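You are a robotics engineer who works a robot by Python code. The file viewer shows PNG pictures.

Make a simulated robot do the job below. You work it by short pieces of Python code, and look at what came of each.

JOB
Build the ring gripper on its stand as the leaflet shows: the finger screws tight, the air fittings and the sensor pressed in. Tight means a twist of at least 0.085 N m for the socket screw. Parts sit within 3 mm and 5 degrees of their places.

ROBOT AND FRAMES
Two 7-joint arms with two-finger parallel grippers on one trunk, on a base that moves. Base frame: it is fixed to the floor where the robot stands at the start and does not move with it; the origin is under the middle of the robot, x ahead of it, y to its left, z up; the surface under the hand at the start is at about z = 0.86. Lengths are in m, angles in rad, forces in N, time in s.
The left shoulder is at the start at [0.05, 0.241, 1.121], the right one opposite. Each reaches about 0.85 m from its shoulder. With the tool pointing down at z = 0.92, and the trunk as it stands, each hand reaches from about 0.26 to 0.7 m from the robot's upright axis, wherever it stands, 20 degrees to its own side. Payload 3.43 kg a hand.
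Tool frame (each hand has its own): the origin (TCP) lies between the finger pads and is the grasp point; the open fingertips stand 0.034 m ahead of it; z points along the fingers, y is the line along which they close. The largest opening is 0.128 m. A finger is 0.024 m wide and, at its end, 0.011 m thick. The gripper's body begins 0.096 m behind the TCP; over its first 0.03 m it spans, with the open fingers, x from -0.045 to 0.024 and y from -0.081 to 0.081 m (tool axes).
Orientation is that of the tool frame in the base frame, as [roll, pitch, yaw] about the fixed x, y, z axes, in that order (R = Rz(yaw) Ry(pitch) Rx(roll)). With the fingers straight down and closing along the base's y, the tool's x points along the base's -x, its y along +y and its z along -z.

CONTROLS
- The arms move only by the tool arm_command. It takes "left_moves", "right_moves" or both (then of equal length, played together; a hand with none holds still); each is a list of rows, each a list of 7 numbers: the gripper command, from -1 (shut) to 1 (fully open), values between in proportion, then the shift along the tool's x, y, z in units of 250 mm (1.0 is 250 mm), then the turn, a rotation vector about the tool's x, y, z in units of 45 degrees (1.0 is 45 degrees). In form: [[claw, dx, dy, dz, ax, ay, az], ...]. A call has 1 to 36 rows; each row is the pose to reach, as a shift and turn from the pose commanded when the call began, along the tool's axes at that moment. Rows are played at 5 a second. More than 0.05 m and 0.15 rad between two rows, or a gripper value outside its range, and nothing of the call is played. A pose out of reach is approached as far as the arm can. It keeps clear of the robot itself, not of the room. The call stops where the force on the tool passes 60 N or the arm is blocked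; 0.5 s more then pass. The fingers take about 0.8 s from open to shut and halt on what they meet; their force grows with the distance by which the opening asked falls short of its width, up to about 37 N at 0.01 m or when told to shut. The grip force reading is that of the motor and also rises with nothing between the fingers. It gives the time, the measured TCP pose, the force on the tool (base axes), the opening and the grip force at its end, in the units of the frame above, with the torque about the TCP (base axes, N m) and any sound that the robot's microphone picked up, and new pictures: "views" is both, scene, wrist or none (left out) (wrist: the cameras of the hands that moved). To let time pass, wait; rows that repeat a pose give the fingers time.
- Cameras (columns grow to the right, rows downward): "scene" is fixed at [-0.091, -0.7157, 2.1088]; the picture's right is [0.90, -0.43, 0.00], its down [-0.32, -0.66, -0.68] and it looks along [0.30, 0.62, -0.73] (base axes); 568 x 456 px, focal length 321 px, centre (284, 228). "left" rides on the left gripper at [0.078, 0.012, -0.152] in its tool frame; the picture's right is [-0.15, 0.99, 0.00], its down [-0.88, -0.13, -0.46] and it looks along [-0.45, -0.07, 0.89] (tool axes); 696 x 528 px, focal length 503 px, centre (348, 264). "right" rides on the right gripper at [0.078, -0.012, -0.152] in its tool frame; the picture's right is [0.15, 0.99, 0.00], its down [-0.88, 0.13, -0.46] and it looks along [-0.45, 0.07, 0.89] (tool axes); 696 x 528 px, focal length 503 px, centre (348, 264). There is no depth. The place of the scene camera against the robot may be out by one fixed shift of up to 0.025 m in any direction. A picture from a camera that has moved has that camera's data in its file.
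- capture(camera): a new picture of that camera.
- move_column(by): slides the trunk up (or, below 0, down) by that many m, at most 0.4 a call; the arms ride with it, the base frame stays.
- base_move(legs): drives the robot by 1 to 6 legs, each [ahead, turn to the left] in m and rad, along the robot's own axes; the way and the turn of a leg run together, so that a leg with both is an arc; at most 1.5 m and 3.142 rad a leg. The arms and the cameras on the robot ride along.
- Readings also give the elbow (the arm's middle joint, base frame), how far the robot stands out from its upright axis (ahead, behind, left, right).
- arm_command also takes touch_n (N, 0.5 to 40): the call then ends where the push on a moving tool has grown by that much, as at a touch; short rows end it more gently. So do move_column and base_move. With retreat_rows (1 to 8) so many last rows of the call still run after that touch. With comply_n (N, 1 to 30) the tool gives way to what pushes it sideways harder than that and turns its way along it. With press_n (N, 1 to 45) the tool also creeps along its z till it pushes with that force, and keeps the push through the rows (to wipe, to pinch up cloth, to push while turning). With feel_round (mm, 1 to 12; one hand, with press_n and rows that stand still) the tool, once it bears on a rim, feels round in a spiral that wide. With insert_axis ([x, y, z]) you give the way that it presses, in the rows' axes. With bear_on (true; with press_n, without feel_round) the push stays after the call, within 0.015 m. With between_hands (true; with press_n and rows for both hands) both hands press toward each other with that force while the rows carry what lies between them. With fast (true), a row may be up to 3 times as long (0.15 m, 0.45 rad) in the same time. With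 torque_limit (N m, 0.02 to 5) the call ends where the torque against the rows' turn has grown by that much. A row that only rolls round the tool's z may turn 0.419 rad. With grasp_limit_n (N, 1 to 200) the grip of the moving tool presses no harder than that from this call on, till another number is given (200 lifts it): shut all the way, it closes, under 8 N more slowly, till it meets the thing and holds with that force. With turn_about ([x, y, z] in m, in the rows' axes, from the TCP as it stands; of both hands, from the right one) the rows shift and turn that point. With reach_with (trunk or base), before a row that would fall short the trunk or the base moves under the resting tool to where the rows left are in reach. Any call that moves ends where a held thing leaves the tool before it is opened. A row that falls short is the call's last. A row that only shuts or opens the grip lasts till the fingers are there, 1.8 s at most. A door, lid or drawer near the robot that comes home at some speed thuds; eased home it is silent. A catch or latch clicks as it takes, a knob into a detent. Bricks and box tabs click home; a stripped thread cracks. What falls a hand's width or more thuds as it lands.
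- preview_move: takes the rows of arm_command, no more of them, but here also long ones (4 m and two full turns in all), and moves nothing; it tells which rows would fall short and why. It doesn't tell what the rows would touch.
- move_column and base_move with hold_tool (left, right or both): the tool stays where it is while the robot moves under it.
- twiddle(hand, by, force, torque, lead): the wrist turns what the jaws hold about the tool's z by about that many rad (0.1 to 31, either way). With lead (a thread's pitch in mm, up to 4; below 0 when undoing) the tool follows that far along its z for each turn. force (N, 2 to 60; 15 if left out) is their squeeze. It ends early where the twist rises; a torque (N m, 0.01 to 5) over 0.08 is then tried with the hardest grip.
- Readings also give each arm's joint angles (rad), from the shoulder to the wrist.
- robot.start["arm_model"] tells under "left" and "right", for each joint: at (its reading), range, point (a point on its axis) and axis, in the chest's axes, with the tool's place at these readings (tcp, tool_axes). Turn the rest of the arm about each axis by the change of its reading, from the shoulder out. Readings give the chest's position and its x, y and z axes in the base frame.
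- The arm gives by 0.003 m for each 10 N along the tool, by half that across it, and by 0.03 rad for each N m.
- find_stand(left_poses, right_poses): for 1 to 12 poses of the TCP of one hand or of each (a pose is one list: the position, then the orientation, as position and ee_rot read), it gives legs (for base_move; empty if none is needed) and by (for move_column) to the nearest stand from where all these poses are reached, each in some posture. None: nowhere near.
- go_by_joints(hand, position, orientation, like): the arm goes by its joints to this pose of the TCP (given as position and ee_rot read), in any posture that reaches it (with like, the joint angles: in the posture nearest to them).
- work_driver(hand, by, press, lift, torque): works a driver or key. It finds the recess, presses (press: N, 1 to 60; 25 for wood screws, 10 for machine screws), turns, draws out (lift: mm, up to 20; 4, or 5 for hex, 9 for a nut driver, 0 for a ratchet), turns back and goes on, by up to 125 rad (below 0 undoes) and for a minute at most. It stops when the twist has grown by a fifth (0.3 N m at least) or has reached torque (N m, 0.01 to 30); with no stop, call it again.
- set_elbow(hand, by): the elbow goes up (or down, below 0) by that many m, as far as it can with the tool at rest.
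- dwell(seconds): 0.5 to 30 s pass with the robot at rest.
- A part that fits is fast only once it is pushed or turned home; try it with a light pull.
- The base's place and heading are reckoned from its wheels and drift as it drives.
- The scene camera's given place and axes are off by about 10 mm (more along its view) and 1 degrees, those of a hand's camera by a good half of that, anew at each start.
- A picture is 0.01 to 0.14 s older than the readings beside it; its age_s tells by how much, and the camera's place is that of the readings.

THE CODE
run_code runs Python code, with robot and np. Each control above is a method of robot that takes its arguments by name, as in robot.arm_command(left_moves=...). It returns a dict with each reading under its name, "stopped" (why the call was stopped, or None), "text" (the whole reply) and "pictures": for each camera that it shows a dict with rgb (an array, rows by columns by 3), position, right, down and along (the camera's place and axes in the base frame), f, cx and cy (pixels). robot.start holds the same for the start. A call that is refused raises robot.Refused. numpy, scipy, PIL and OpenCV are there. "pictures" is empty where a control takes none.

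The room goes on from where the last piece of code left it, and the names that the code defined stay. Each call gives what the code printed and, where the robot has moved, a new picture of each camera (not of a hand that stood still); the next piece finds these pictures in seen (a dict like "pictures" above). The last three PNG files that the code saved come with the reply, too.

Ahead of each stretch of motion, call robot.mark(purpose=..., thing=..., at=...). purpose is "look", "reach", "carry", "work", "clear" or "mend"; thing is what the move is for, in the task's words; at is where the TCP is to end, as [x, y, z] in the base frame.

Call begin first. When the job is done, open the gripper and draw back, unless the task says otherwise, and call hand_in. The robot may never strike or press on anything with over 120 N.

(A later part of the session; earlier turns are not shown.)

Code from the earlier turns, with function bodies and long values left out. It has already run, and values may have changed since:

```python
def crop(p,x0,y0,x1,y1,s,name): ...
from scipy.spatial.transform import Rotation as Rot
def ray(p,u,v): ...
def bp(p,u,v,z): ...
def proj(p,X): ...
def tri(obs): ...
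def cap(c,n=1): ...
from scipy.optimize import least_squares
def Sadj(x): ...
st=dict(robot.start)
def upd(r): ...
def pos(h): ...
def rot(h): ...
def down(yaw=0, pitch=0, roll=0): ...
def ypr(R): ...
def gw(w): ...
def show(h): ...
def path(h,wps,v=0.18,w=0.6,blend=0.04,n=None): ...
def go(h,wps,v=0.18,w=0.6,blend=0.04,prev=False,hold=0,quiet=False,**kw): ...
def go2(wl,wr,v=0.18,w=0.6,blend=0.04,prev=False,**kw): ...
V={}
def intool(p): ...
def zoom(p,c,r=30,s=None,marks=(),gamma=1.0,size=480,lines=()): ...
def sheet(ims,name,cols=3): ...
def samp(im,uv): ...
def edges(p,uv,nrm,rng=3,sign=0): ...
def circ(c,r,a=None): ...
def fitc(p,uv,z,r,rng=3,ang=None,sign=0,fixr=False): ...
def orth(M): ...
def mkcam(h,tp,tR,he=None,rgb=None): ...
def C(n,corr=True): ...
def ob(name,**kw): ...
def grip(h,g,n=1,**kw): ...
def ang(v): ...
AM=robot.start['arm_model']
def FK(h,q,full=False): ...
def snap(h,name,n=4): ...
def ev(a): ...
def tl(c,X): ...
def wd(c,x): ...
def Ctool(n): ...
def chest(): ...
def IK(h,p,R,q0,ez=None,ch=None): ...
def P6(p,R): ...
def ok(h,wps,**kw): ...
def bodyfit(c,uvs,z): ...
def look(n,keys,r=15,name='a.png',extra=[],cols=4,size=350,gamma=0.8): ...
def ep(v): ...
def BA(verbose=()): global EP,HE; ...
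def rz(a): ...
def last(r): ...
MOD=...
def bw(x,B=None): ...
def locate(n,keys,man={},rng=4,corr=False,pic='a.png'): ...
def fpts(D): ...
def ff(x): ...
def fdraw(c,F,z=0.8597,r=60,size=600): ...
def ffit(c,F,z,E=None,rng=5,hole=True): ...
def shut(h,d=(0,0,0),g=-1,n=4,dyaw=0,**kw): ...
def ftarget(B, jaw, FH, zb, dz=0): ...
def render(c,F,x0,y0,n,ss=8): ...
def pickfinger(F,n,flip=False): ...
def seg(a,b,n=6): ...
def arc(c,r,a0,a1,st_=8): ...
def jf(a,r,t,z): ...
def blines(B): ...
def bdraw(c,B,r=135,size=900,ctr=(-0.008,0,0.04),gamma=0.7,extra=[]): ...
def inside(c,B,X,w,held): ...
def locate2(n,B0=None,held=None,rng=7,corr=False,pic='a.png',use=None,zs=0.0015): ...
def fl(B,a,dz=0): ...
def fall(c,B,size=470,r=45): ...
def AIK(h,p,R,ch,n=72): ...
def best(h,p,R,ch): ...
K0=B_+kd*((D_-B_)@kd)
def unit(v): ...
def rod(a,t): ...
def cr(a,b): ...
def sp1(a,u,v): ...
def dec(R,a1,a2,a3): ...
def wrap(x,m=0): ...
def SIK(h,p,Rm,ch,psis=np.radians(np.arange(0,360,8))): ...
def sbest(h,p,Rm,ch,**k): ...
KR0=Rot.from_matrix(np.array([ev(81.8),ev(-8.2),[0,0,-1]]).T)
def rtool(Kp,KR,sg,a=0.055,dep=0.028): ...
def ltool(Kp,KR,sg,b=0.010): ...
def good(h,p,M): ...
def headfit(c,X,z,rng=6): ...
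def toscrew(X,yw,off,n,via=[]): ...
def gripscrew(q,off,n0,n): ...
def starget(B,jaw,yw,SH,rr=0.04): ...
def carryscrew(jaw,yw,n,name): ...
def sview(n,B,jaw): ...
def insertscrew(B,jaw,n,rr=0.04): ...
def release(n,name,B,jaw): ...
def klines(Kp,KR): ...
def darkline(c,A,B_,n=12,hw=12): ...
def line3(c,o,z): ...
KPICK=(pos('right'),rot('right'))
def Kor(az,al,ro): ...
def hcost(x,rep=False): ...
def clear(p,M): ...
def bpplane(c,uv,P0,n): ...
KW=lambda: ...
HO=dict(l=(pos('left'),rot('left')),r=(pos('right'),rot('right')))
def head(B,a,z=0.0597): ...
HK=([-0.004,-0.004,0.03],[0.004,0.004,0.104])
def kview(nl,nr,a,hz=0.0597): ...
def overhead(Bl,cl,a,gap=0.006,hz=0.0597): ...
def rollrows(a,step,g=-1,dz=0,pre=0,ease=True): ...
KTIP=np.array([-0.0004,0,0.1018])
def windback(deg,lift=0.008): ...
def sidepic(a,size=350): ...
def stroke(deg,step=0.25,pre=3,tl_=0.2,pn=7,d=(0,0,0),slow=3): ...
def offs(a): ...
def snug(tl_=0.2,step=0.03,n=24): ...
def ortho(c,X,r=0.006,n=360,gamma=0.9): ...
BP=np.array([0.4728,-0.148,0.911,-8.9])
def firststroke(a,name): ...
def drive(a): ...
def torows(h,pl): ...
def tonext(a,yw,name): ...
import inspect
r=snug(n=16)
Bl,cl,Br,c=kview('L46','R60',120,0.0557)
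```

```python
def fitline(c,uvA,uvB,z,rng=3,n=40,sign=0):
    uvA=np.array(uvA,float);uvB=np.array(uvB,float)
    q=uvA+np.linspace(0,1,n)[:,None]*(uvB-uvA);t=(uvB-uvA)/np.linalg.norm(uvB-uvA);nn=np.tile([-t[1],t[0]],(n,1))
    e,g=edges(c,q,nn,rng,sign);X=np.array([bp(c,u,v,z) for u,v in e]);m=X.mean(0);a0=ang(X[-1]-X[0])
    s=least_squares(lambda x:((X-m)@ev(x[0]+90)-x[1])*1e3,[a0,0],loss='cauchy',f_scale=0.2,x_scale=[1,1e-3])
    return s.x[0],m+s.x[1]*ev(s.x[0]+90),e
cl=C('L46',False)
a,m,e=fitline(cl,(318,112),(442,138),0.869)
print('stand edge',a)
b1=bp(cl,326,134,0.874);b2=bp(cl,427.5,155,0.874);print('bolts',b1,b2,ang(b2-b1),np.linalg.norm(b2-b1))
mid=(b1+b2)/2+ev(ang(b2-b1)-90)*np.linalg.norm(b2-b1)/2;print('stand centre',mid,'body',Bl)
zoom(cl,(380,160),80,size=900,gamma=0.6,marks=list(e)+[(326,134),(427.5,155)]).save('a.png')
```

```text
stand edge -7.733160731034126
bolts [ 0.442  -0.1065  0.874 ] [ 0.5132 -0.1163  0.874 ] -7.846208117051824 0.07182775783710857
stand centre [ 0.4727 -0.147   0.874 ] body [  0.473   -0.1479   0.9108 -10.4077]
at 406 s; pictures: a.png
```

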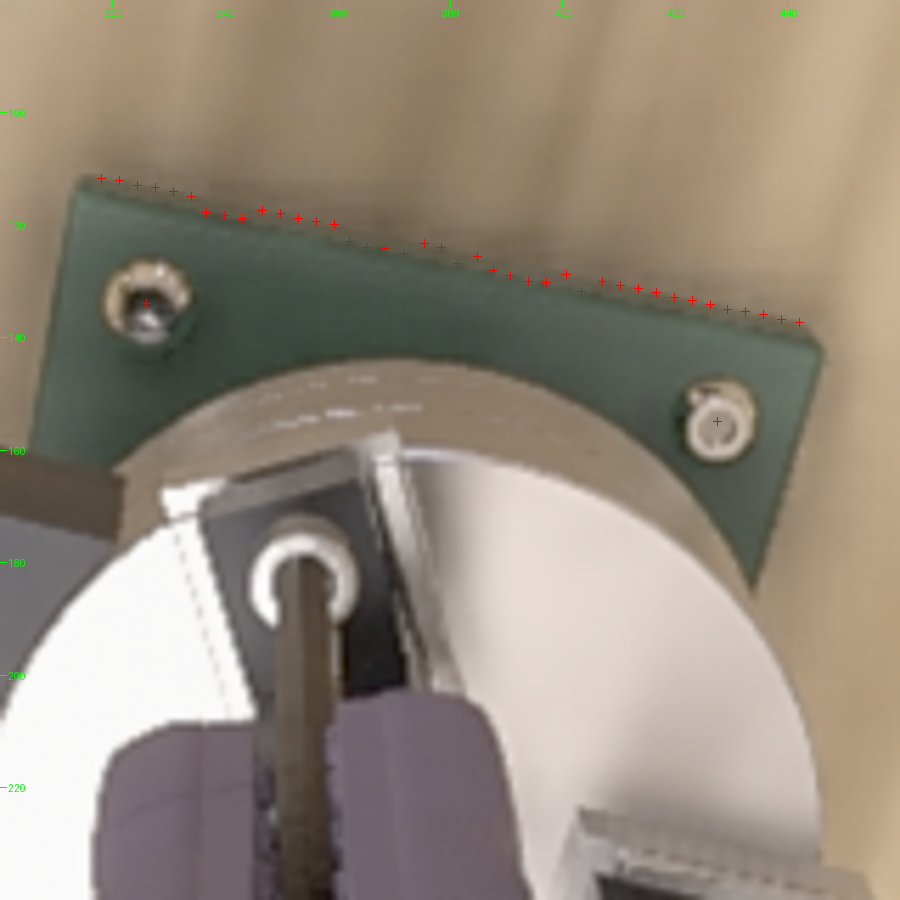

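```python
p0=pos('left');cen=np.r_[Bl[:2],p0[2]];tg=cen+rz(3.5).apply(p0-cen)+[0,0.0004,0];print(tg-p0)
robot.mark(purpose='work',thing='gripper body, squared on its stand',at=list(tg))
r=go('left',[(tg,rz(3.5)*rot('left'))],v=0.006,w=0.15)
def square(n):
    snap('left',n);B,c=locate2(n,BP+[0,0,0,1.5],held=HK,pic=None)
    bs=[fitc(c,proj(c,X),0.874,0.0035,2.5,None,0,True) for X in (b1,b2)];v=bs[1]['c']-bs[0]['c']
    print('stand',ang(v),(bs[0]['c']+bs[1]['c'])/2+ev(ang(v)-90)*np.linalg.norm(v)/2,'body',B)
    sheet([zoom(c,proj(c,(b1+b2)/2),80,size=600,gamma=0.6,lines=[b['line'] for b in bs]),bdraw(c,B,120,600)],'a.png',2);return B
Bl=square('L47');snap('right','R61');Br,c=locate2('R61',BP+[0,0,0,1.5],pic=None,rng=5)
```

```text
[-0.0024 -0.0005  0.    ]
left t 407.5 p [ 0.4572 -0.1063  1.0665] ypr [-75.26   1.09   0.38] F [2.2, -0.7, -0.4] T [-0.07, -0.21, -0.05] w 0.0042 gf 36.6 q [2.056, 0.312, -1.517, 1.625, 2.035, -1.723, 0.398] stop None
L47 body [  0.4726  -0.1471   0.9101 -10.0199] n 126 med 0.3
stand -10.28983418623784 [ 0.4715 -0.1455  0.874 ] body [  0.4726  -0.1471   0.9101 -10.0199]
R61 body [  0.4727  -0.1444   0.9134 -10.581 ] n 165 med 0.42
at 407 s; pictures: scene, left, a.png
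```

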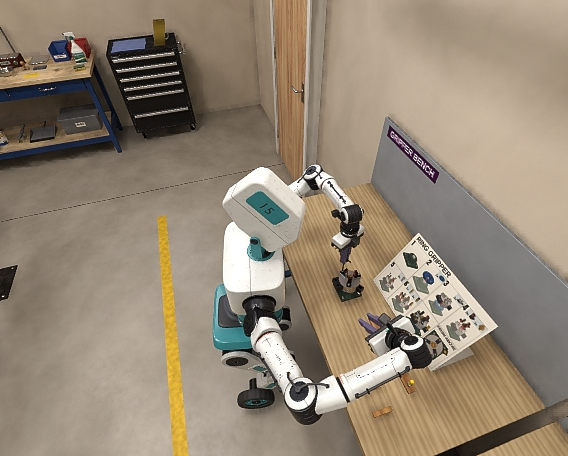

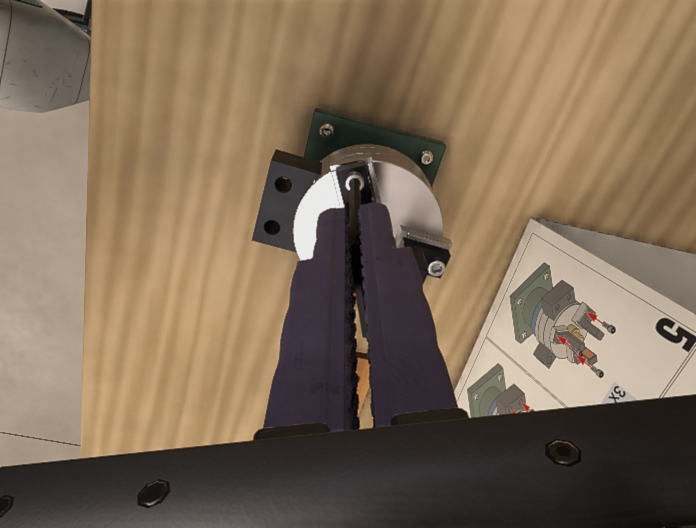

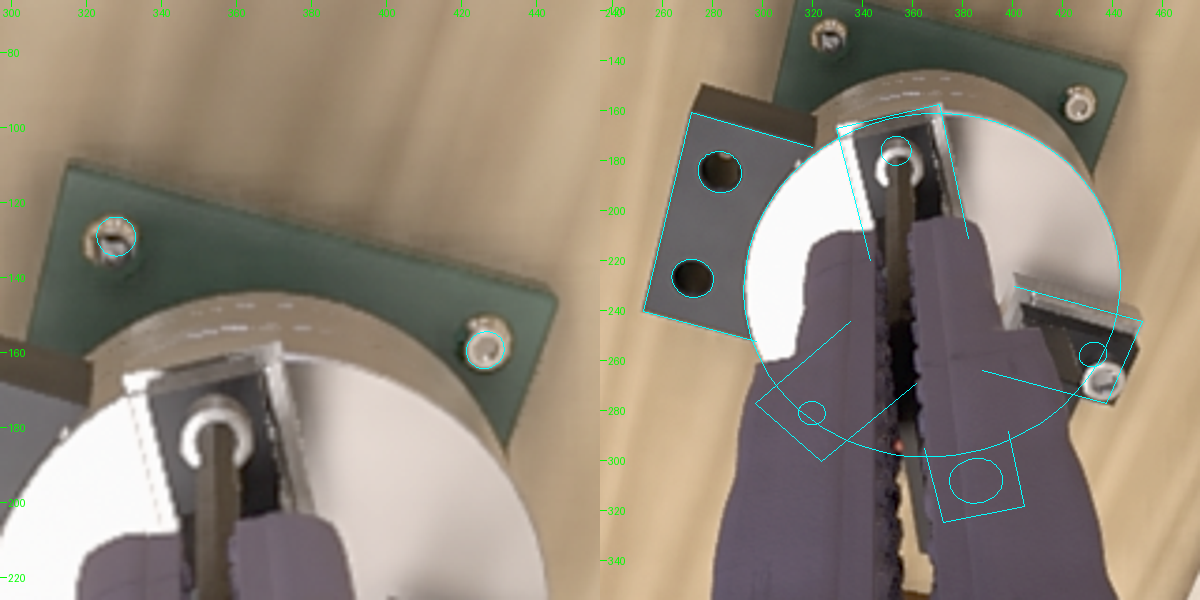

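```python
d=0.0017*ev(195);dt=list(rot('left').inv().apply(d)/0.25)
r=upd(robot.arm_command(left_moves=[[-1]+list(np.array(dt)*f)+[0,0,-1.5/45*f] for f in (0.4,0.8,1)]));show('left')
def square(n):
    snap('left',n);B,c=locate2(n,BP+[0,0,0,1.5],held=HK,pic=None)
    a_,m_,e=fitline(c,proj(c,m-0.04*ev(-7.8)),proj(c,m+0.04*ev(-7.8)),0.869,4)
    print('stand',a_,'body',B)
    sheet([zoom(c,proj(c,(b1+b2)/2),80,size=600,gamma=0.6,marks=e),bdraw(c,B,120,600)],'a.png',2);return B
Bl=square('L48');snap('right','R62');Br,c=locate2('R62',BP+[0,0,0,1.5],pic=None,rng=5)
```

```text
left t 408.2 p [ 0.4561 -0.1074  1.0671] ypr [-73.72   0.52   0.49] F [3.1, -0.2, 0.9] T [0.04, -0.26, 0.01] w 0.0042 gf 37.5 q [2.058, 0.302, -1.522, 1.614, 2.039, -1.73, 0.422] stop None
L48 body [ 0.4718 -0.147   0.911  -9.723 ] n 125 med 0.28
stand -6.011958751212847 body [ 0.4718 -0.147   0.911  -9.723 ]
R62 body [ 0.4727 -0.144   0.9126 -9.9026] n 165 med 0.4
at 408 s; pictures: scene, a.png
```

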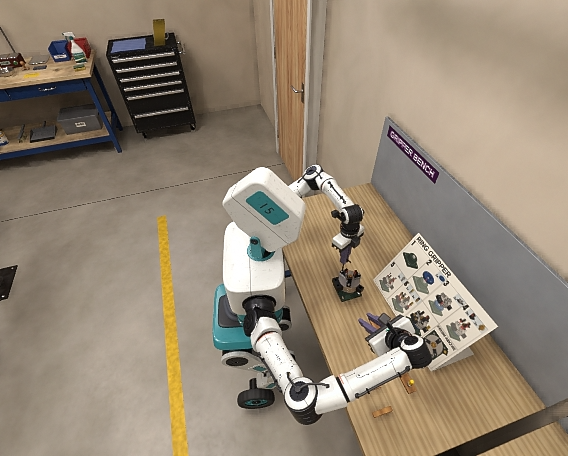

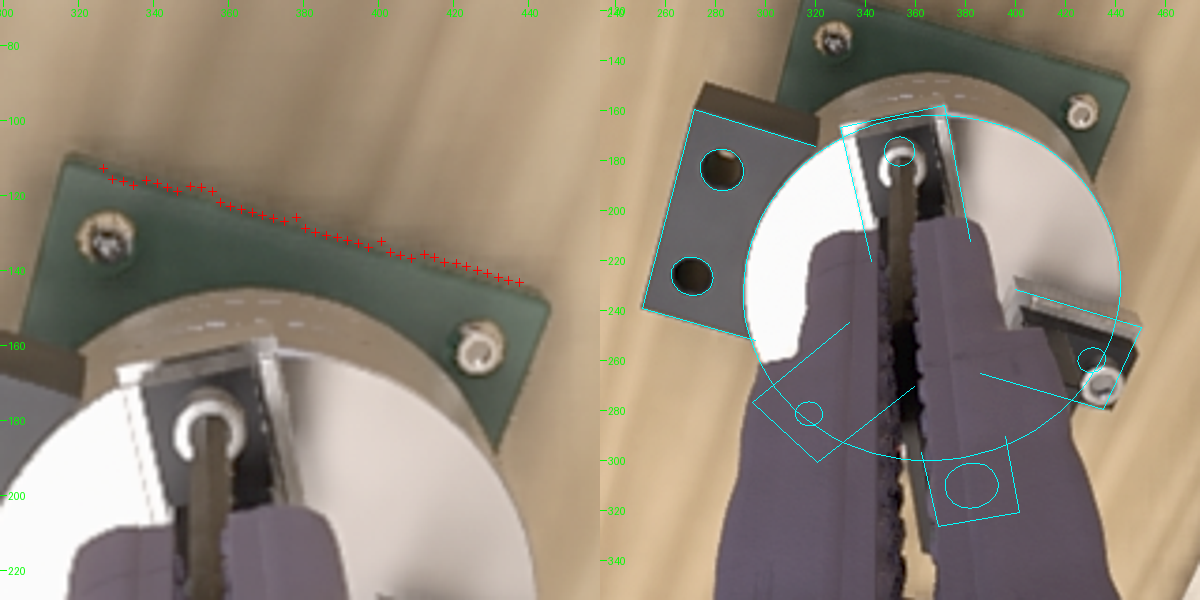

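```python
def chroma(c):
    c2=dict(c);f=c['rgb'].astype(float);g=np.clip((f[...,0]-f[...,1])*4+128,0,255);c2['rgb']=np.repeat(g[...,None],3,2).astype(np.uint8);return c2
for n in ['L46','L47','L48']:
    c=C(n,False);a_,m_,e=fitline(chroma(c),proj(c,m-0.038*ev(-7.8)),proj(c,m+0.038*ev(-7.8)),0.869,5);print(n,a_,m_)
for n in V:
    if n[0]=='R' and n[1]!='S' and np.linalg.norm(V[n]['tp']-pos('right'))<0.01: locate2(n,BP+[0,0,0,1],pic=None,rng=5)
```

```text
L46 -7.600501199499527 [ 0.4784 -0.1001  0.869 ]
L47 -7.638365968274308 [ 0.4784 -0.0992  0.869 ]
L48 -7.704997742645154 [ 0.4784 -0.0994  0.869 ]
R48 body [ 0.474  -0.1467  0.913  -7.7418] n 165 med 0.4
R49 body [ 0.4732 -0.1463  0.9142 -7.7807] n 164 med 0.38
R50 body [ 0.473  -0.1467  0.9142 -7.6718] n 165 med 0.34
R51 body [ 0.4721 -0.1468  0.9144 -7.5899] n 165 med 0.38
R52 body [ 0.4734 -0.148   0.9133 -7.6342] n 164 med 0.39
R53 body [ 0.4737 -0.1463  0.9138 -9.3844] n 164 med 0.38
R54 body [ 0.4735 -0.1467  0.9139 -9.3766] n 164 med 0.39
R55 body [ 0.4736 -0.1467  0.9139 -9.2916] n 164 med 0.39
R56 body [ 0.4737 -0.1474  0.9144 -9.4238] n 164 med 0.35
R57 body [  0.4735  -0.1473   0.9149 -11.3014] n 165 med 0.39
R58 body [  0.4736  -0.1466   0.9141 -10.4104] n 165 med 0.34
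R59 body [ 0.4731 -0.1451  0.9142 -9.7879] n 165 med 0.36
R60 body [  0.4733  -0.1449   0.9138 -11.1051] n 165 med 0.4
R61 body [  0.4727  -0.1444   0.9134 -10.5791] n 165 med 0.42
R62 body [  0.4726  -0.1443   0.9131 -10.197 ] n 165 med 0.46
at 408 s; pictures: none, as the robot has not moved
```

```python
d=0.0018*ev(200);dt=list(rot('left').inv().apply(d)/0.25)
r=upd(robot.arm_command(left_moves=[[-1]+list(np.array(dt)*f)+[0,0,-1.5/45*f] for f in (0.4,0.8,1)]));show('left')
def square(n):
    snap('left',n);B,c=locate2(n,BP+[0,0,0,1.5],held=HK,pic=None)
    a_,m_,e=fitline(chroma(c),proj(c,m-0.038*ev(-7.8)),proj(c,m+0.038*ev(-7.8)),0.869,5)
    print('stand',a_,'body',B)
    sheet([zoom(c,proj(c,(b1+b2)/2),80,size=600,gamma=0.6,marks=e),bdraw(c,B,120,600)],'a.png',2);return B
Bl=square('L49');snap('right','R63');Br,c=locate2('R63',BP+[0,0.002,0.002,1.5],pic=None,rng=5)
```

```text
left t 408.9 p [ 0.456  -0.1085  1.0668] ypr [-72.23   0.57   0.44] F [3.0, 0.3, -0.1] T [0.03, -0.18, -0.01] w 0.0042 gf 37.4 q [2.063, 0.3, -1.524, 1.616, 2.04, -1.726, 0.454] stop None
L49 body [ 0.4729 -0.1477  0.9108 -8.163 ] n 125 med 0.38
stand -7.66949466835804 body [ 0.4729 -0.1477  0.9108 -8.163 ]
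R63 body [ 0.472  -0.1452  0.914  -8.6154] n 164 med 0.37
at 409 s; pictures: scene, a.png
```

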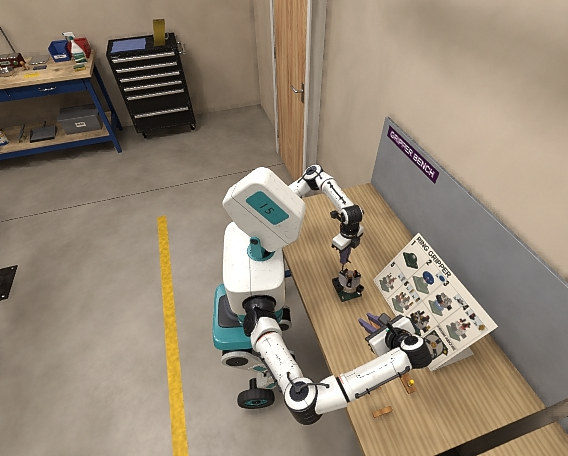

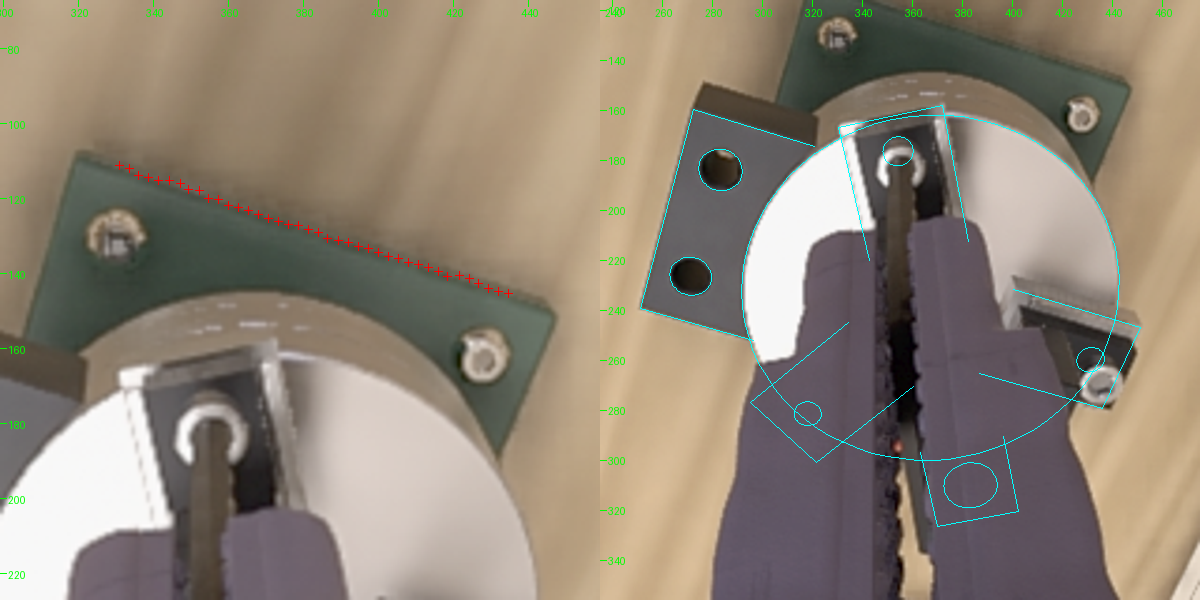

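```python
BP=np.array([0.4728,-0.1475,0.911,-8.3])
pl_,Rl_=HO['l'];pr_,Rr_=HO['r']
print(pl_,Rl_.as_matrix().T,'\n',pr_,Rr_.as_matrix().T)
tip=pl_+Rl_.apply(KTIP);print('tip',tip,'in right',Rr_.inv().apply(tip-pr_),'left tcp in right',Rr_.inv().apply(pl_-pr_),'park in right',Rr_.inv().apply(pos('right')-pr_))
p0=pos('left');q=p0+0.002*ev(18);R0=down(ypr(rot('left'))[0])
wl=[(q+[0,0,0.001],None),(q+[0,0,0.012],None),(np.r_[q[:2],1.112],None),(pl_,Rl_)]
print(ok('left',wl,v=0.1,w=0.7,blend=0.008))
wr=[(pr_+Rr_.apply([0,0,-0.04]),Rr_)]
print(ok('right',wr))
for p,R,g in path('left',wl,0.1,0.7,0.008): print(p,p+R.apply(KTIP),Rr_.inv().apply(p+R.apply(KTIP)-wr[0][0]))
```

```text
[ 0.3799 -0.2419  1.1457] [[ 0.9824  0.062   0.1761]
 [-0.0806 -0.7099  0.6997]
 [ 0.1684 -0.7016 -0.6924]] 
 [ 0.3873 -0.3031  1.1195] [[-0.179   0.6945  0.6969]
 [ 0.9809  0.0708  0.1813]
 [ 0.0766  0.716  -0.6939]]
tip [ 0.3966 -0.3133  1.0751] in right [-0.0397  0.0004  0.0242] left tcp in right [0.0621 0.0018 0.0251] park in right [-0.0557 -0.0381 -0.0797]
19 every row is in reach
True
5 every row is in reach
True
[ 0.4576 -0.108   1.0706] [ 0.4588 -0.1091  0.9688] [0.0169 0.0565 0.289 ]
[ 0.4579 -0.1079  1.0847] [ 0.4591 -0.109   0.983 ] [0.0268 0.0594 0.2792]
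[ 0.4579 -0.1079  1.1043] [ 0.4591 -0.109   1.0025] [0.0404 0.0629 0.2656]
[ 0.4547 -0.1135  1.1134] [ 0.4593 -0.1162  1.0117] [0.0418 0.0644 0.2541]
[ 0.4493 -0.1227  1.1157] [ 0.4595 -0.1287  1.0146] [0.0351 0.0641 0.2432]
[ 0.444  -0.1318  1.118 ] [ 0.4591 -0.1418  1.0178] [0.0284 0.0634 0.2315]
[ 0.4386 -0.141   1.1203] [ 0.4582 -0.1554  1.0215] [0.0216 0.0622 0.2192]
[ 0.4333 -0.1502  1.1226] [ 0.4566 -0.1695  1.0254] [0.0149 0.0603 0.2063]
[ 0.4279 -0.1594  1.125 ] [ 0.4543 -0.1839  1.0297] [0.0082 0.0578 0.1927]
[ 0.4226 -0.1686  1.1273] [ 0.4512 -0.1987  1.0343] [0.0017 0.0546 0.1788]
[ 0.4172 -0.1778  1.1296] [ 0.4472 -0.2135  1.0391] [-0.0045  0.0506  0.1645]
[ 0.4119 -0.187   1.1319] [ 0.4425 -0.2285  1.0441] [-0.0106  0.0457  0.1499]
[ 0.4065 -0.1962  1.1342] [ 0.4368 -0.2434  1.0493] [-0.0163  0.0401  0.1353]
[ 0.4012 -0.2053  1.1365] [ 0.4303 -0.2582  1.0545] [-0.0218  0.0336  0.1206]
[ 0.3958 -0.2145  1.1388] [ 0.423  -0.2727  1.0598] [-0.0269  0.0263  0.106 ]
[ 0.3905 -0.2237  1.1411] [ 0.4149 -0.2868  1.065 ] [-0.0316  0.0183  0.0916]
[ 0.3851 -0.2329  1.1434] [ 0.406  -0.3005  1.0702] [-0.0359  0.0096  0.0775]
[ 0.3812 -0.2397  1.1451] [ 0.399  -0.3102  1.0739] [-0.0388  0.0027  0.0675]
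[ 0.3799 -0.2419  1.1457] [ 0.3966 -0.3133  1.0751] [-0.0397  0.0004  0.0642]
at 409 s; pictures: scene
```

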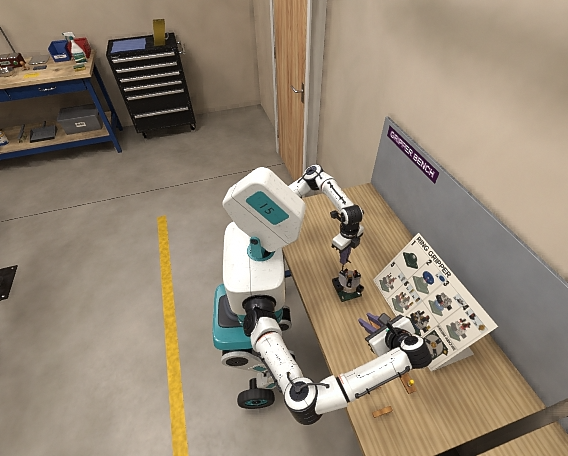

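```python
robot.mark(purpose='carry',thing='hex key back to the right hand',at=list(pl_))
r=go('left',wl[:2],v=0.02,blend=0.001)
assert abs(st['left_ft_force'][2])<3
pr0=pos('right')
r=go2(wl[2:],[(pr0+[0,0,0.0005],None)]+wr,v=0.1,w=0.7,blend=0.008)
snap('left','L50');snap('right','R64')
cr=C('R64',False);cl=C('L50',False)
kk=np.array([wd(cl,KTIP*[1,1,0.3]),wd(cl,KTIP)]);print(tl(cr,kk))
zoom(cr,proj(cr,kk.mean(0)),160,size=900,gamma=0.6,lines=[proj(cr,kk),proj(cr,np.array([wd(cr,[0,0,0.034]),wd(cr,[0,0,0.065])]))]).save('a.png')
```

```text
left t 410.6 p [ 0.4572 -0.1078  1.0783] ypr [ 0.06  0.11 -0.45] F [-0.3, 0.3, -0.2] T [0.01, -0.01, -0.04] w 0.0042 gf 36.8 q [2.072, 0.295, -1.51, 1.585, 2.058, -1.752, 0.438] stop None
left t 414.6 p [ 0.3785 -0.243   1.1458] ypr [-118.41   38.05   28.54] F [-0.4, 0.8, -0.6] T [-0.02, 0.03, -0.01] w 0.0042 gf 37.1 q [1.99, 0.271, -1.251, 1.937, 1.531, -1.232, -0.97] stop None
right t 414.6 p [ 0.384  -0.3328  1.1469] ypr [-8.27 -2.47 46.  ] F [0.0, -0.8, -0.3] T [0.0, 0.03, -0.01] w 0.0225 gf 0.1 q [-0.721, 2.155, 1.047, 1.539, 2.777, -1.562, 1.648] stop None
[[ 0.032   0.      0.0643]
 [-0.0392 -0.001   0.0635]]
at 415 s; pictures: scene, right, left, a.png
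```

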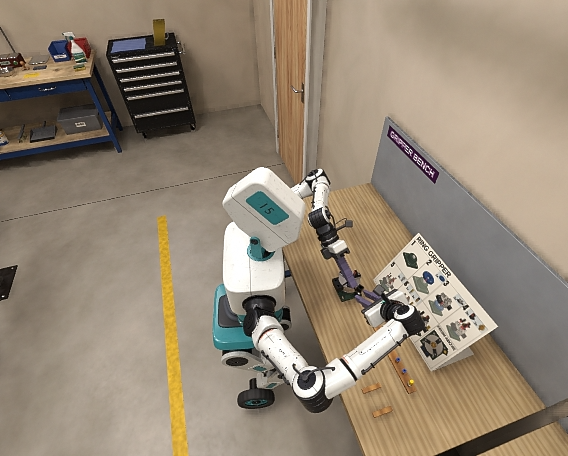

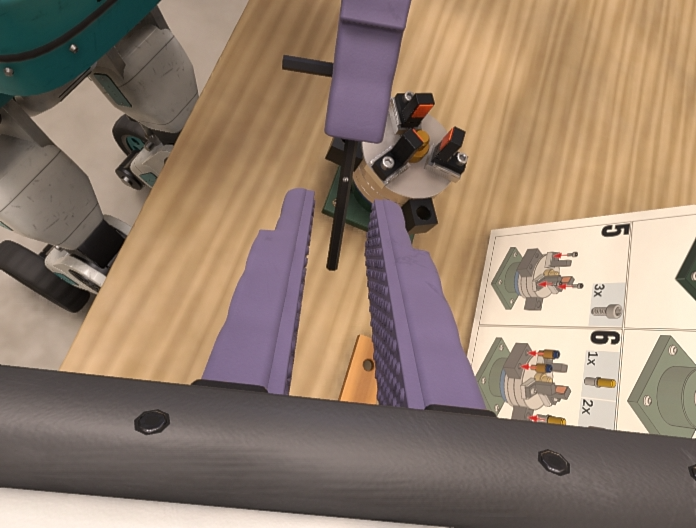

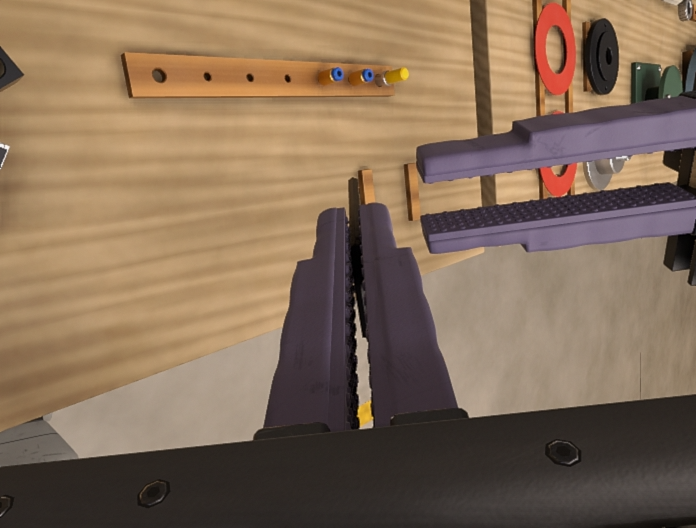

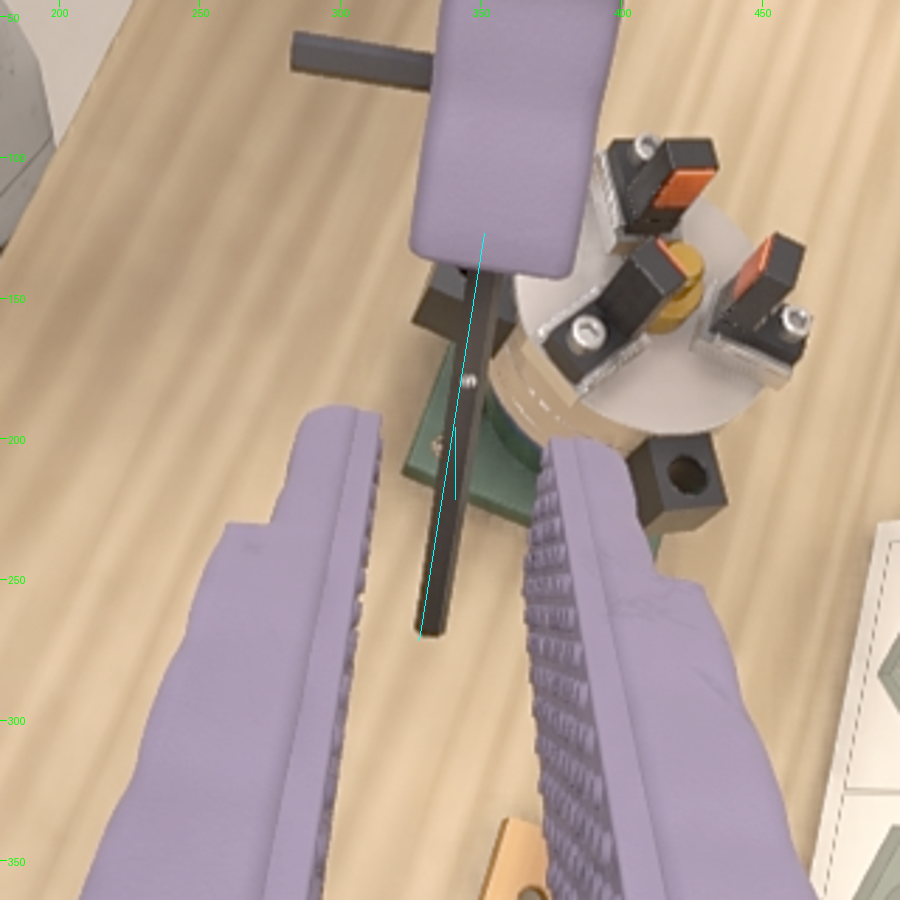

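```python
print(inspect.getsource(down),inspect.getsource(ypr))
R0=Rot.from_matrix(np.diag([-1.,1,-1]))
show('left');show('right')
import types,builtins
used=set()
def names(co):
    s=set(co.co_names)
    for k in co.co_consts:
        if isinstance(k,types.CodeType): s|=names(k)
    return s
for k,v in list(globals().items()):
    if isinstance(v,types.FunctionType) and v.__globals__ is globals(): used|={n for n in names(v.__code__) if n in globals() and not isinstance(globals()[n],(types.FunctionType,types.ModuleType,type))}
print(sorted(used))
cr=C('R64',False);cl=C('L50',False)
X,res=tri([(cr,332,269.5),(cl,*proj(cl,wd(cl,KTIP)))]);print(tl(cr,X),res)
print(KPICK,KR0,K0)
```

```text
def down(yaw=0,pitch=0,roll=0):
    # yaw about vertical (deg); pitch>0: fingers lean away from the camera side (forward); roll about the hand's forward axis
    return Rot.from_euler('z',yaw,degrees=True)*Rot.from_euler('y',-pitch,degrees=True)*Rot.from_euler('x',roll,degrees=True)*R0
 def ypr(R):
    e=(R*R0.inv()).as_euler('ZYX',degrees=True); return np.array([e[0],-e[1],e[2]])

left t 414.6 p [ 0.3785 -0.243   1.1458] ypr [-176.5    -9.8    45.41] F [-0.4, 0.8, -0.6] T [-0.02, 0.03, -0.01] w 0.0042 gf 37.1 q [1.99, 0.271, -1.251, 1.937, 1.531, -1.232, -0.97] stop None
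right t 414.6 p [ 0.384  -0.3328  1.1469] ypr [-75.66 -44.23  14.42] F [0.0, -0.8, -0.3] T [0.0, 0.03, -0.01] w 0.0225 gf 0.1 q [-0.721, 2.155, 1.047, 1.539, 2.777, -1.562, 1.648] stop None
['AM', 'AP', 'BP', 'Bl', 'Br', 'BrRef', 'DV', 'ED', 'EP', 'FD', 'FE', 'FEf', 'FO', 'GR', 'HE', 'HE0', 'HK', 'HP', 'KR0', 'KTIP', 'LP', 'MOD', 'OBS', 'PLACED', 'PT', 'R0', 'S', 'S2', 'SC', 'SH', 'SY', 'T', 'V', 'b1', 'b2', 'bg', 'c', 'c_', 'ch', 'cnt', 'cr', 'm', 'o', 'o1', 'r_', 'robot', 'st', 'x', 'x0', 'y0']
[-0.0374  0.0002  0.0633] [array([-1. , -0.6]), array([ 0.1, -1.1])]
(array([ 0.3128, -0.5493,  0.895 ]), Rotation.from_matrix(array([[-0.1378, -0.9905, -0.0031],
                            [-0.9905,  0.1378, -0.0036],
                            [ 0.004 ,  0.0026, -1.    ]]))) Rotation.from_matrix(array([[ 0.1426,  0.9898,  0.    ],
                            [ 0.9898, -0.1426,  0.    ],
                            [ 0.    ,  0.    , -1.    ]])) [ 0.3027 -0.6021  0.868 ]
at 415 s; pictures: none, as the robot has not moved
```

```python
tg=pos('right')+rot('right').apply([0.002,0.0006,0.038])
robot.mark(purpose='reach',thing='hex key',at=list(tg))
r=go('right',[(tg,None)],v=0.06)
snap('right','R65');snap('left','L51');cr=C('R65',False);cl=C('L51',False)
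kk=np.array([wd(cl,KTIP*[1,1,0.3]),wd(cl,KTIP)]);print(tl(cr,kk))
assert abs(tl(cr,kk)[:,1]).max()<0.003 and abs(tl(cr,kk)[:,2].mean()-0.0255)<0.003
r=grip('right',-1,1)
snap('right','R66');snap('left','L52');show('left')
```

```text
right t 416.1 p [ 0.3877 -0.3052  1.1217] ypr [-75.66 -44.23  14.42] F [-0.4, 0.3, -0.2] T [0.01, -0.01, 0.01] w 0.0225 gf 0.0 q [-0.738, 2.154, 1.03, 1.658, 2.765, -1.436, 1.663] stop None
[[ 0.0311 -0.0013  0.0268]
 [-0.0401 -0.0022  0.026 ]]
right t 416.9 p [ 0.3878 -0.3051  1.1217] ypr [-75.78 -44.23  14.3 ] F [0.2, 0.5, -0.8] T [0.01, -0.01, -0.03] w 0.0047 gf 37.1 q [-0.738, 2.154, 1.03, 1.658, 2.765, -1.436, 1.663] stop None
left t 416.9 p [ 0.3783 -0.243   1.1458] ypr [-176.39   -9.8    45.41] F [-0.1, -0.1, -0.2] T [0.0, 0.03, -0.01] w 0.0042 gf 36.9 q [1.99, 0.269, -1.251, 1.937, 1.531, -1.232, -0.969] stop None
at 417 s; pictures: scene, right
```

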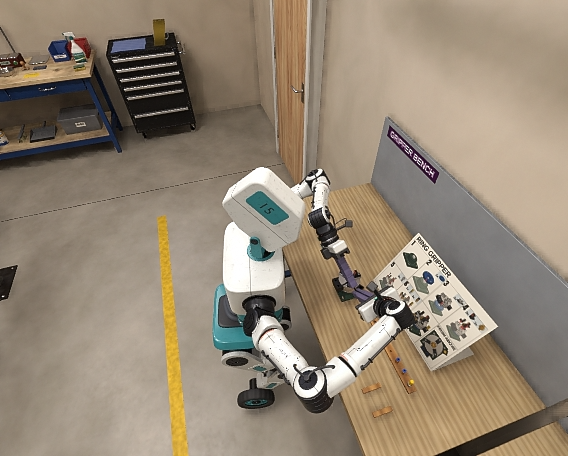

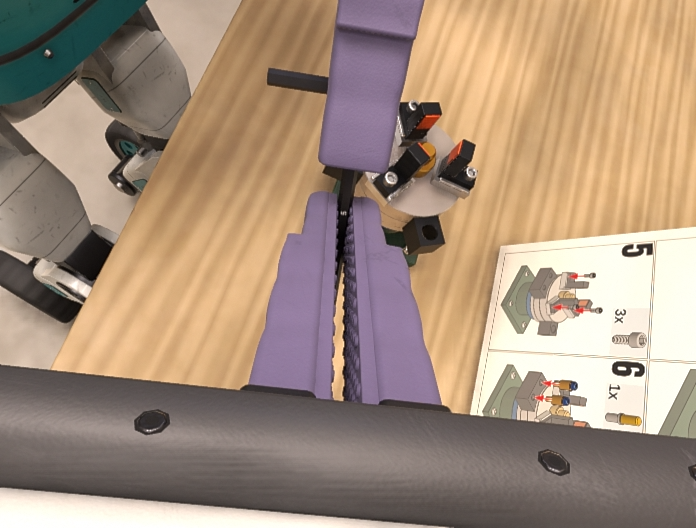

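```python
def P6(p,R): return list(map(float,p))+list(map(float,R.as_euler('xyz')))
RP=[P6([0.4665,-0.492,0.915],down(82)),P6([0.455,-0.575,0.93],down(82)),P6([0.455,-0.575,1.0],down(82))]+[P6(bw(MOD[k][0])+[0,0,dz],down(82)) for k in('aR','aL','se') for dz in(0.045,0.1)]
tipL=bw(jf(60,0.036,0,0.036));RL=down(-100,50)
LPs=[P6(tipL-RL.apply([0,0,0.034])+[0,0,dz],RL) for dz in(0,0.03)]
print(robot.find_stand(right_poses=RP)['text'])
print(robot.find_stand(left_poses=LPs)['text'])
print(robot.find_stand(right_poses=RP,left_poses=(LPs*5)[:9])['text'])
```

```text
legs: [[0.0, 0.524]]
by: 0.0
legs: []
by: 0.0
legs: [[0.0, 0.524]]
by: 0.0
at 417 s; pictures: scene
```

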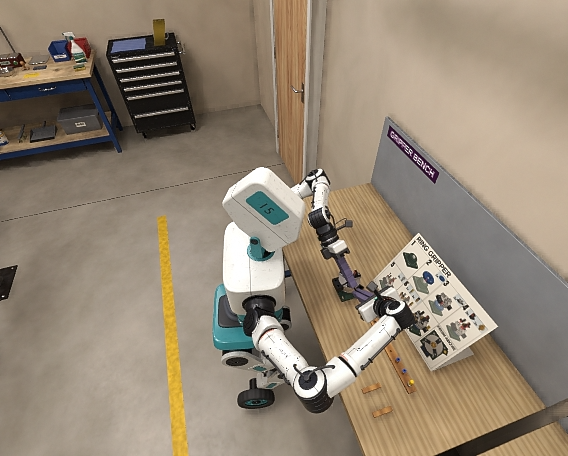

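```python
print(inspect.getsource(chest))
ch0=chest()
PP=[np.array([0.4665,-0.492,0.915]),np.array([0.455,-0.575,0.93]),np.array([0.455,-0.575,1.0])]+[bw(MOD[k][0])+[0,0,dz] for k in('aR','aL','se') for dz in(0.045,0.09)]
for hd in(0,5,10):
  for tz in (0,0.05):
    chh=(ch0[0]+[0,0,tz],rz(hd))
    for yw in(82,60,37,-8):
        o_=[sbest('right',p,down(yw).as_matrix(),chh) for p in PP]
        print(hd,tz,yw,np.round([x[0] for x in o_],2),'q aL',np.round(o_[5][1],2),'el',np.round(o_[5][2],2))
    for yw,pt_ in((-100,50),(-80,50),(-60,50)):
        RL=down(yw,pt_);o_=sbest('left',tipL-RL.apply([0,0,0.034]),RL.as_matrix(),chh);print('   left',yw,pt_,round(o_[0],2),np.round(o_[1],2),np.round(o_[2],2))
for n in V:
    if n[0]=='R' and n[1]!='S' and V[n]['h']=='right' and V[n]['tp'][1]>-0.21: print(n,V[n]['tp'],ypr(V[n]['tR']).round(0),V[n]['base'],V[n]['chest'][0][2],V[n]['q'])
```

```text
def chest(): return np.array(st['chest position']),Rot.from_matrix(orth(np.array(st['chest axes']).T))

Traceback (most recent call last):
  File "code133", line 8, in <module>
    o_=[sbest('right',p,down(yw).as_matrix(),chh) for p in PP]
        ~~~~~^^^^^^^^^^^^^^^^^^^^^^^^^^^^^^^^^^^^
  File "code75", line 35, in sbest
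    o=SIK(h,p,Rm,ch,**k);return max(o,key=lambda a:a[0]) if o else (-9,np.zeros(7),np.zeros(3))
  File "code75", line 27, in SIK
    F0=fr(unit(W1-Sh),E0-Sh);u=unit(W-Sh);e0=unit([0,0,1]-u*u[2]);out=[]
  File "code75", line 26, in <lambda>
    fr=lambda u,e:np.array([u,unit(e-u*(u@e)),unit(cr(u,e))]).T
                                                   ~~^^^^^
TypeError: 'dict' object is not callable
at 417 s; pictures: none, as the robot has not moved
```

```python
def cr(a,b): return np.array([a[1]*b[2]-a[2]*b[1],a[2]*b[0]-a[0]*b[2],a[0]*b[1]-a[1]*b[0]])
for hd in(0,5,10):
  for tz in (0,0.05):
    chh=(ch0[0]+[0,0,tz],rz(hd))
    for yw in(82,60,37,-8):
        o_=[sbest('right',p,down(yw).as_matrix(),chh) for p in PP]
        print(hd,tz,yw,np.round([x[0] for x in o_],2),'q aL',np.round(o_[5][1],2),'el',np.round(o_[5][2],2))
    for yw,pt_ in((-100,50),(-80,50),(-60,50)):
        RL=down(yw,pt_);o_=sbest('left',tipL-RL.apply([0,0,0.034]),RL.as_matrix(),chh);print('   left',yw,pt_,round(o_[0],2),np.round(o_[1],2),np.round(o_[2],2))
for n in V:
    if n[0]=='R' and n[1]!='S' and V[n]['h']=='right' and V[n]['tp'][1]>-0.21: print(n,V[n]['tp'],ypr(V[n]['tR']).round(0),V[n].get('base'),V[n].get('chest',[[0,0,0]])[0][2],V[n].get('q'))
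print(AM['right']['range'],AM['left']['range'])
```

```text
0 0 82 [0.6  0.59 0.49 0.17 0.16 0.08 0.08 0.2  0.18] q aL [-1.    2.48  1.36  2.1   2.03 -1.48 -0.06] el [ 0.34 -0.42  1.24]
0 0 60 [0.6  0.59 0.49 0.17 0.16 0.08 0.08 0.2  0.18] q aL [-1.    2.48  1.36  2.1   2.03 -1.48  0.32] el [ 0.34 -0.42  1.24]
0 0 37 [0.6  0.59 0.49 0.17 0.16 0.08 0.08 0.2  0.18] q aL [-1.    2.48  1.36  2.1   2.03 -1.48  0.72] el [ 0.34 -0.42  1.24]
0 0 -8 [0.6  0.59 0.49 0.17 0.16 0.08 0.08 0.2  0.18] q aL [-1.    2.48  1.36  2.1   2.03 -1.48  1.51] el [ 0.34 -0.42  1.24]
   left -100 50 0.83 [ 1.51  0.45 -1.45  1.68  2.02 -0.93 -0.66] [0.41 0.36 1.09]
   left -80 50 0.54 [ 0.95  0.27 -0.81  1.97  1.19 -1.38 -0.08] [0.38 0.31 0.94]
   left -60 50 0.36 [ 0.82  0.12 -0.81  2.15  0.73 -1.59  0.3 ] [0.36 0.27 0.9 ]
0 0.05 82 [0.68 0.66 0.56 0.13 0.18 0.06 0.08 0.16 0.19] q aL [-1.09  2.48  1.29  2.15  1.9  -1.39 -0.02] el [ 0.35 -0.42  1.27]
0 0.05 60 [0.68 0.66 0.56 0.13 0.18 0.06 0.08 0.16 0.19] q aL [-1.09  2.48  1.29  2.15  1.9  -1.39  0.37] el [ 0.35 -0.42  1.27]
0 0.05 37 [0.68 0.66 0.56 0.13 0.18 0.06 0.08 0.16 0.19] q aL [-1.09  2.48  1.29  2.15  1.9  -1.39  0.77] el [ 0.35 -0.42  1.27]
0 0.05 -8 [0.68 0.66 0.56 0.13 0.18 0.06 0.08 0.16 0.19] q aL [-1.09  2.48  1.29  2.15  1.9  -1.39  1.55] el [ 0.35 -0.42  1.27]
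   left -100 50 0.84 [ 1.43  0.45 -1.49  1.68  1.97 -0.87 -0.72] [0.41 0.36 1.11]
   left -80 50 0.55 [ 0.75  0.22 -0.76  1.96  1.06 -1.4  -0.21] [0.34 0.3  0.94]
   left -60 50 0.36 [ 0.53  0.01 -0.71  2.15  0.53 -1.61  0.04] [0.29 0.23 0.89]
5 0 82 [0.61 0.58 0.48 0.28 0.26 0.19 0.18 0.31 0.28] q aL [-0.93  2.38  1.3   2.18  2.05 -1.47 -0.02] el [ 0.35 -0.42  1.24]
5 0 60 [0.61 0.58 0.48 0.28 0.26 0.19 0.18 0.31 0.28] q aL [-0.93  2.38  1.3   2.18  2.05 -1.47  0.37] el [ 0.35 -0.42  1.24]
5 0 37 [0.61 0.58 0.48 0.28 0.26 0.19 0.18 0.31 0.28] q aL [-0.93  2.38  1.3   2.18  2.05 -1.47  0.77] el [ 0.35 -0.42  1.24]
5 0 -8 [0.61 0.58 0.48 0.28 0.26 0.19 0.18 0.31 0.28] q aL [-0.93  2.38  1.3   2.18  2.05 -1.47  1.55] el [ 0.35 -0.42  1.24]
   left -100 50 0.72 [ 1.52  0.32 -1.45  1.58  2.06 -0.96 -0.73] [0.39 0.35 1.09]
   left -80 50 0.63 [ 1.07  0.24 -0.96  1.88  1.27 -1.26 -0.1 ] [0.37 0.33 0.97]
   left -60 50 0.44 [ 0.85  0.05 -0.85  2.08  0.75 -1.55  0.25] [0.34 0.27 0.91]
5 0.05 82 [0.69 0.66 0.55 0.22 0.28 0.14 0.19 0.26 0.3 ] q aL [-0.88  2.43  1.07  2.23  1.98 -1.27 -0.02] el [ 0.36 -0.41  1.3 ]
5 0.05 60 [0.69 0.66 0.55 0.22 0.28 0.14 0.19 0.26 0.3 ] q aL [-0.88  2.43  1.07  2.23  1.98 -1.27  0.36] el [ 0.36 -0.41  1.3 ]
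5 0.05 37 [0.69 0.66 0.55 0.22 0.28 0.14 0.19 0.26 0.3 ] q aL [-0.88  2.43  1.07  2.23  1.98 -1.27  0.77] el [ 0.36 -0.41  1.3 ]
5 0.05 -8 [0.69 0.66 0.55 0.22 0.28 0.14 0.19 0.26 0.3 ] q aL [-0.88  2.43  1.07  2.23  1.98 -1.27  1.55] el [ 0.36 -0.41  1.3 ]
   left -100 50 0.73 [ 1.44  0.33 -1.5   1.57  2.02 -0.9  -0.79] [0.39 0.35 1.12]
   left -80 50 0.64 [ 0.98  0.27 -1.02  1.88  1.21 -1.18 -0.16] [0.35 0.33 0.99]
   left -60 50 0.44 [ 0.74  0.11 -0.91  2.07  0.68 -1.43  0.2 ] [0.32 0.28 0.93]
10 0 82 [0.61 0.56 0.44 0.22 0.3  0.26 0.28 0.41 0.38] q aL [-0.84  2.27  1.22  2.25  2.07 -1.47  0.02] el [ 0.37 -0.42  1.24]
10 0 60 [0.61 0.56 0.44 0.22 0.3  0.26 0.28 0.41 0.38] q aL [-0.84  2.27  1.22  2.25  2.07 -1.47  0.4 ] el [ 0.37 -0.42  1.24]
10 0 37 [0.61 0.56 0.44 0.22 0.3  0.26 0.28 0.41 0.38] q aL [-0.84  2.27  1.22  2.25  2.07 -1.47  0.8 ] el [ 0.37 -0.42  1.24]
10 0 -8 [0.61 0.56 0.44 0.22 0.3  0.26 0.28 0.41 0.38] q aL [-0.84  2.27  1.22  2.25  2.07 -1.47  1.59] el [ 0.37 -0.42  1.24]
   left -100 50 0.6 [ 1.62  0.2  -1.58  1.47  2.24 -0.92 -0.87] [0.38 0.34 1.12]
   left -80 50 0.7 [ 1.63  0.3  -1.58  1.79  1.71 -0.7  -0.12] [0.37 0.37 1.12]
   left -60 50 0.51 [ 1.06  0.11 -1.06  2.    0.89 -1.34  0.37] [0.35 0.31 0.96]
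10 0.05 82 [0.67 0.65 0.53 0.16 0.21 0.2  0.25 0.36 0.42] q aL [-0.79  2.33  0.98  2.31  1.98 -1.26  0.02] el [ 0.37 -0.41  1.31]
10 0.05 60 [0.67 0.65 0.53 0.16 0.21 0.2  0.25 0.36 0.42] q aL [-0.79  2.33  0.98  2.31  1.98 -1.26  0.4 ] el [ 0.37 -0.41  1.31]
10 0.05 37 [0.67 0.65 0.53 0.16 0.21 0.2  0.25 0.36 0.42] q aL [-0.79  2.33  0.98  2.31  1.98 -1.26  0.81] el [ 0.37 -0.41  1.31]
10 0.05 -8 [0.67 0.65 0.53 0.16 0.21 0.2  0.25 0.36 0.42] q aL [-0.79  2.33  0.98  2.31  1.98 -1.26  1.59] el [ 0.37 -0.41  1.31]
   left -100 50 0.6 [ 1.45  0.2  -1.51  1.47  2.07 -0.93 -0.86] [0.37 0.34 1.12]
   left -80 50 0.7 [ 1.43  0.3  -1.53  1.79  1.54 -0.74 -0.12] [0.36 0.37 1.11]
   left -60 50 0.52 [ 0.97  0.16 -1.13  2.    0.81 -1.24  0.34] [0.33 0.32 0.99]
R7 [ 0.3957 -0.1535  0.9602] [-9. -0.  0.] [-0.0009, -0.0053, -0.002] 1.1227 [-0.852, 2.538, 0.962, 1.99, 2.066, -1.227, 1.274]
R8 [ 0.4721 -0.1503  0.9523] [-9.  0. -0.] [-0.0009, -0.0053, -0.002] 1.1229 [-1.162, 2.56, 1.234, 1.684, 1.897, -1.435, 1.182]
R9 [ 0.4704 -0.1515  0.953 ] [-9.  0. -0.] [-0.0009, -0.0053, -0.002] 1.0406 [-1.159, 2.564, 1.466, 1.595, 1.916, -1.684, 1.176]
R10 [ 0.4708 -0.1516  0.9528] [-9.  0. -0.] [0.074, -0.0012, -0.004] 1.0407 [-1.103, 2.45, 1.494, 1.902, 1.981, -1.663, 1.372]
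R11 [ 0.4733 -0.1469  0.9344] [-9.  0. -0.] [0.0741, -0.0012, -0.004] 1.0422 [-0.972, 2.484, 1.278, 1.911, 2.035, -1.506, 1.325]
R12 [ 0.4733 -0.1468  0.9344] [-9.  0. -0.] [0.0741, -0.0012, -0.004] 1.0422 [-0.974, 2.484, 1.278, 1.911, 2.035, -1.506, 1.325]
R20 [ 0.474  -0.1483  1.014 ] [-8. -0.  0.] [0.0741, -0.0012, -0.004] 1.1025 [-0.777, 2.541, 1.08, 1.876, 2.192, -1.419, 1.206]
R21 [ 0.4725 -0.1493  0.9959] [-8. -1.  0.] [0.0741, -0.0012, -0.004] 1.1022 [-0.799, 2.543, 1.052, 1.906, 2.164, -1.368, 1.218]
R22 [ 0.4748 -0.1505  0.9941] [-8. -1.  0.] [0.0741, -0.0012, -0.004] 1.1023 [-0.801, 2.541, 1.052, 1.902, 2.164, -1.37, 1.215]
R28 [ 0.4568 -0.1035  1.0131] [-68.  -0.   0.] [0.0746, -0.001, 0.117] 1.101 [-0.696, 2.512, 1.054, 2.005, 2.22, -1.372, 2.431]
R29 [ 0.4551 -0.1065  1.0003] [-68.   0.  -0.] [0.0747, -0.001, 0.117] 1.101 [-0.707, 2.512, 1.031, 2.032, 2.199, -1.344, 2.44]
R30 [ 0.4551 -0.1065  1.0003] [-68.   0.  -0.] [0.0747, -0.001, 0.117] 1.101 [-0.707, 2.512, 1.031, 2.032, 2.199, -1.344, 2.44]
R33 [ 0.5197 -0.1541  1.0153] [-8. -0. -0.] [0.0747, -0.001, 0.117] 1.1007 [-0.833, 2.403, 1.107, 1.826, 2.093, -1.52, 1.201]
R34 [ 0.5167 -0.1547  0.9987] [-8.  0.  0.] [0.0747, -0.001, 0.117] 1.1007 [-0.845, 2.381, 1.084, 1.868, 2.066, -1.473, 1.213]
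R35 [ 0.5165 -0.1557  0.999 ] [-8.  0.  0.] [0.0746, -0.001, 0.117] 1.1007 [-0.845, 2.379, 1.084, 1.869, 2.066, -1.475, 1.213]
R38 [ 0.4453 -0.1828  1.014 ] [52. -0. -0.] [0.0747, -0.001, 0.117] 1.1002 [-0.733, 2.211, 1.131, 2.121, 2.107, -1.564, 0.291]
R39 [ 0.445  -0.1836  0.9997] [52.  0. -0.] [0.0747, -0.001, 0.117] 1.1002 [-0.747, 2.19, 1.11, 2.149, 2.073, -1.529, 0.295]
R40 [ 0.445  -0.1836  0.9997] [52.  0. -0.] [0.0746, -0.001, 0.117] 1.1002 [-0.749, 2.19, 1.11, 2.149, 2.073, -1.529, 0.295]
R41 [ 0.4435 -0.1853  1.0447] [52.  0. -0.] [0.0747, -0.001, 0.117] 1.1002 [-0.665, 2.213, 1.147, 2.073, 2.173, -1.621, 0.262]
[[-1.15192, 2.96706], [-0.40143, 2.56563], [-2.56563, 2.56563], [0.03491, 2.51327], [-2.86234, 2.86234], [-2.00713, 2.00713], [-3.00197, 3.00197]] [[-1.15192, 2.96706], [-0.40143, 2.56563], [-2.56563, 2.56563], [0.03491, 2.51327], [-2.86234, 2.86234], [-2.00713, 2.00713], [-3.00197, 3.00197]]
at 417 s; pictures: none, as the robot has not moved
```

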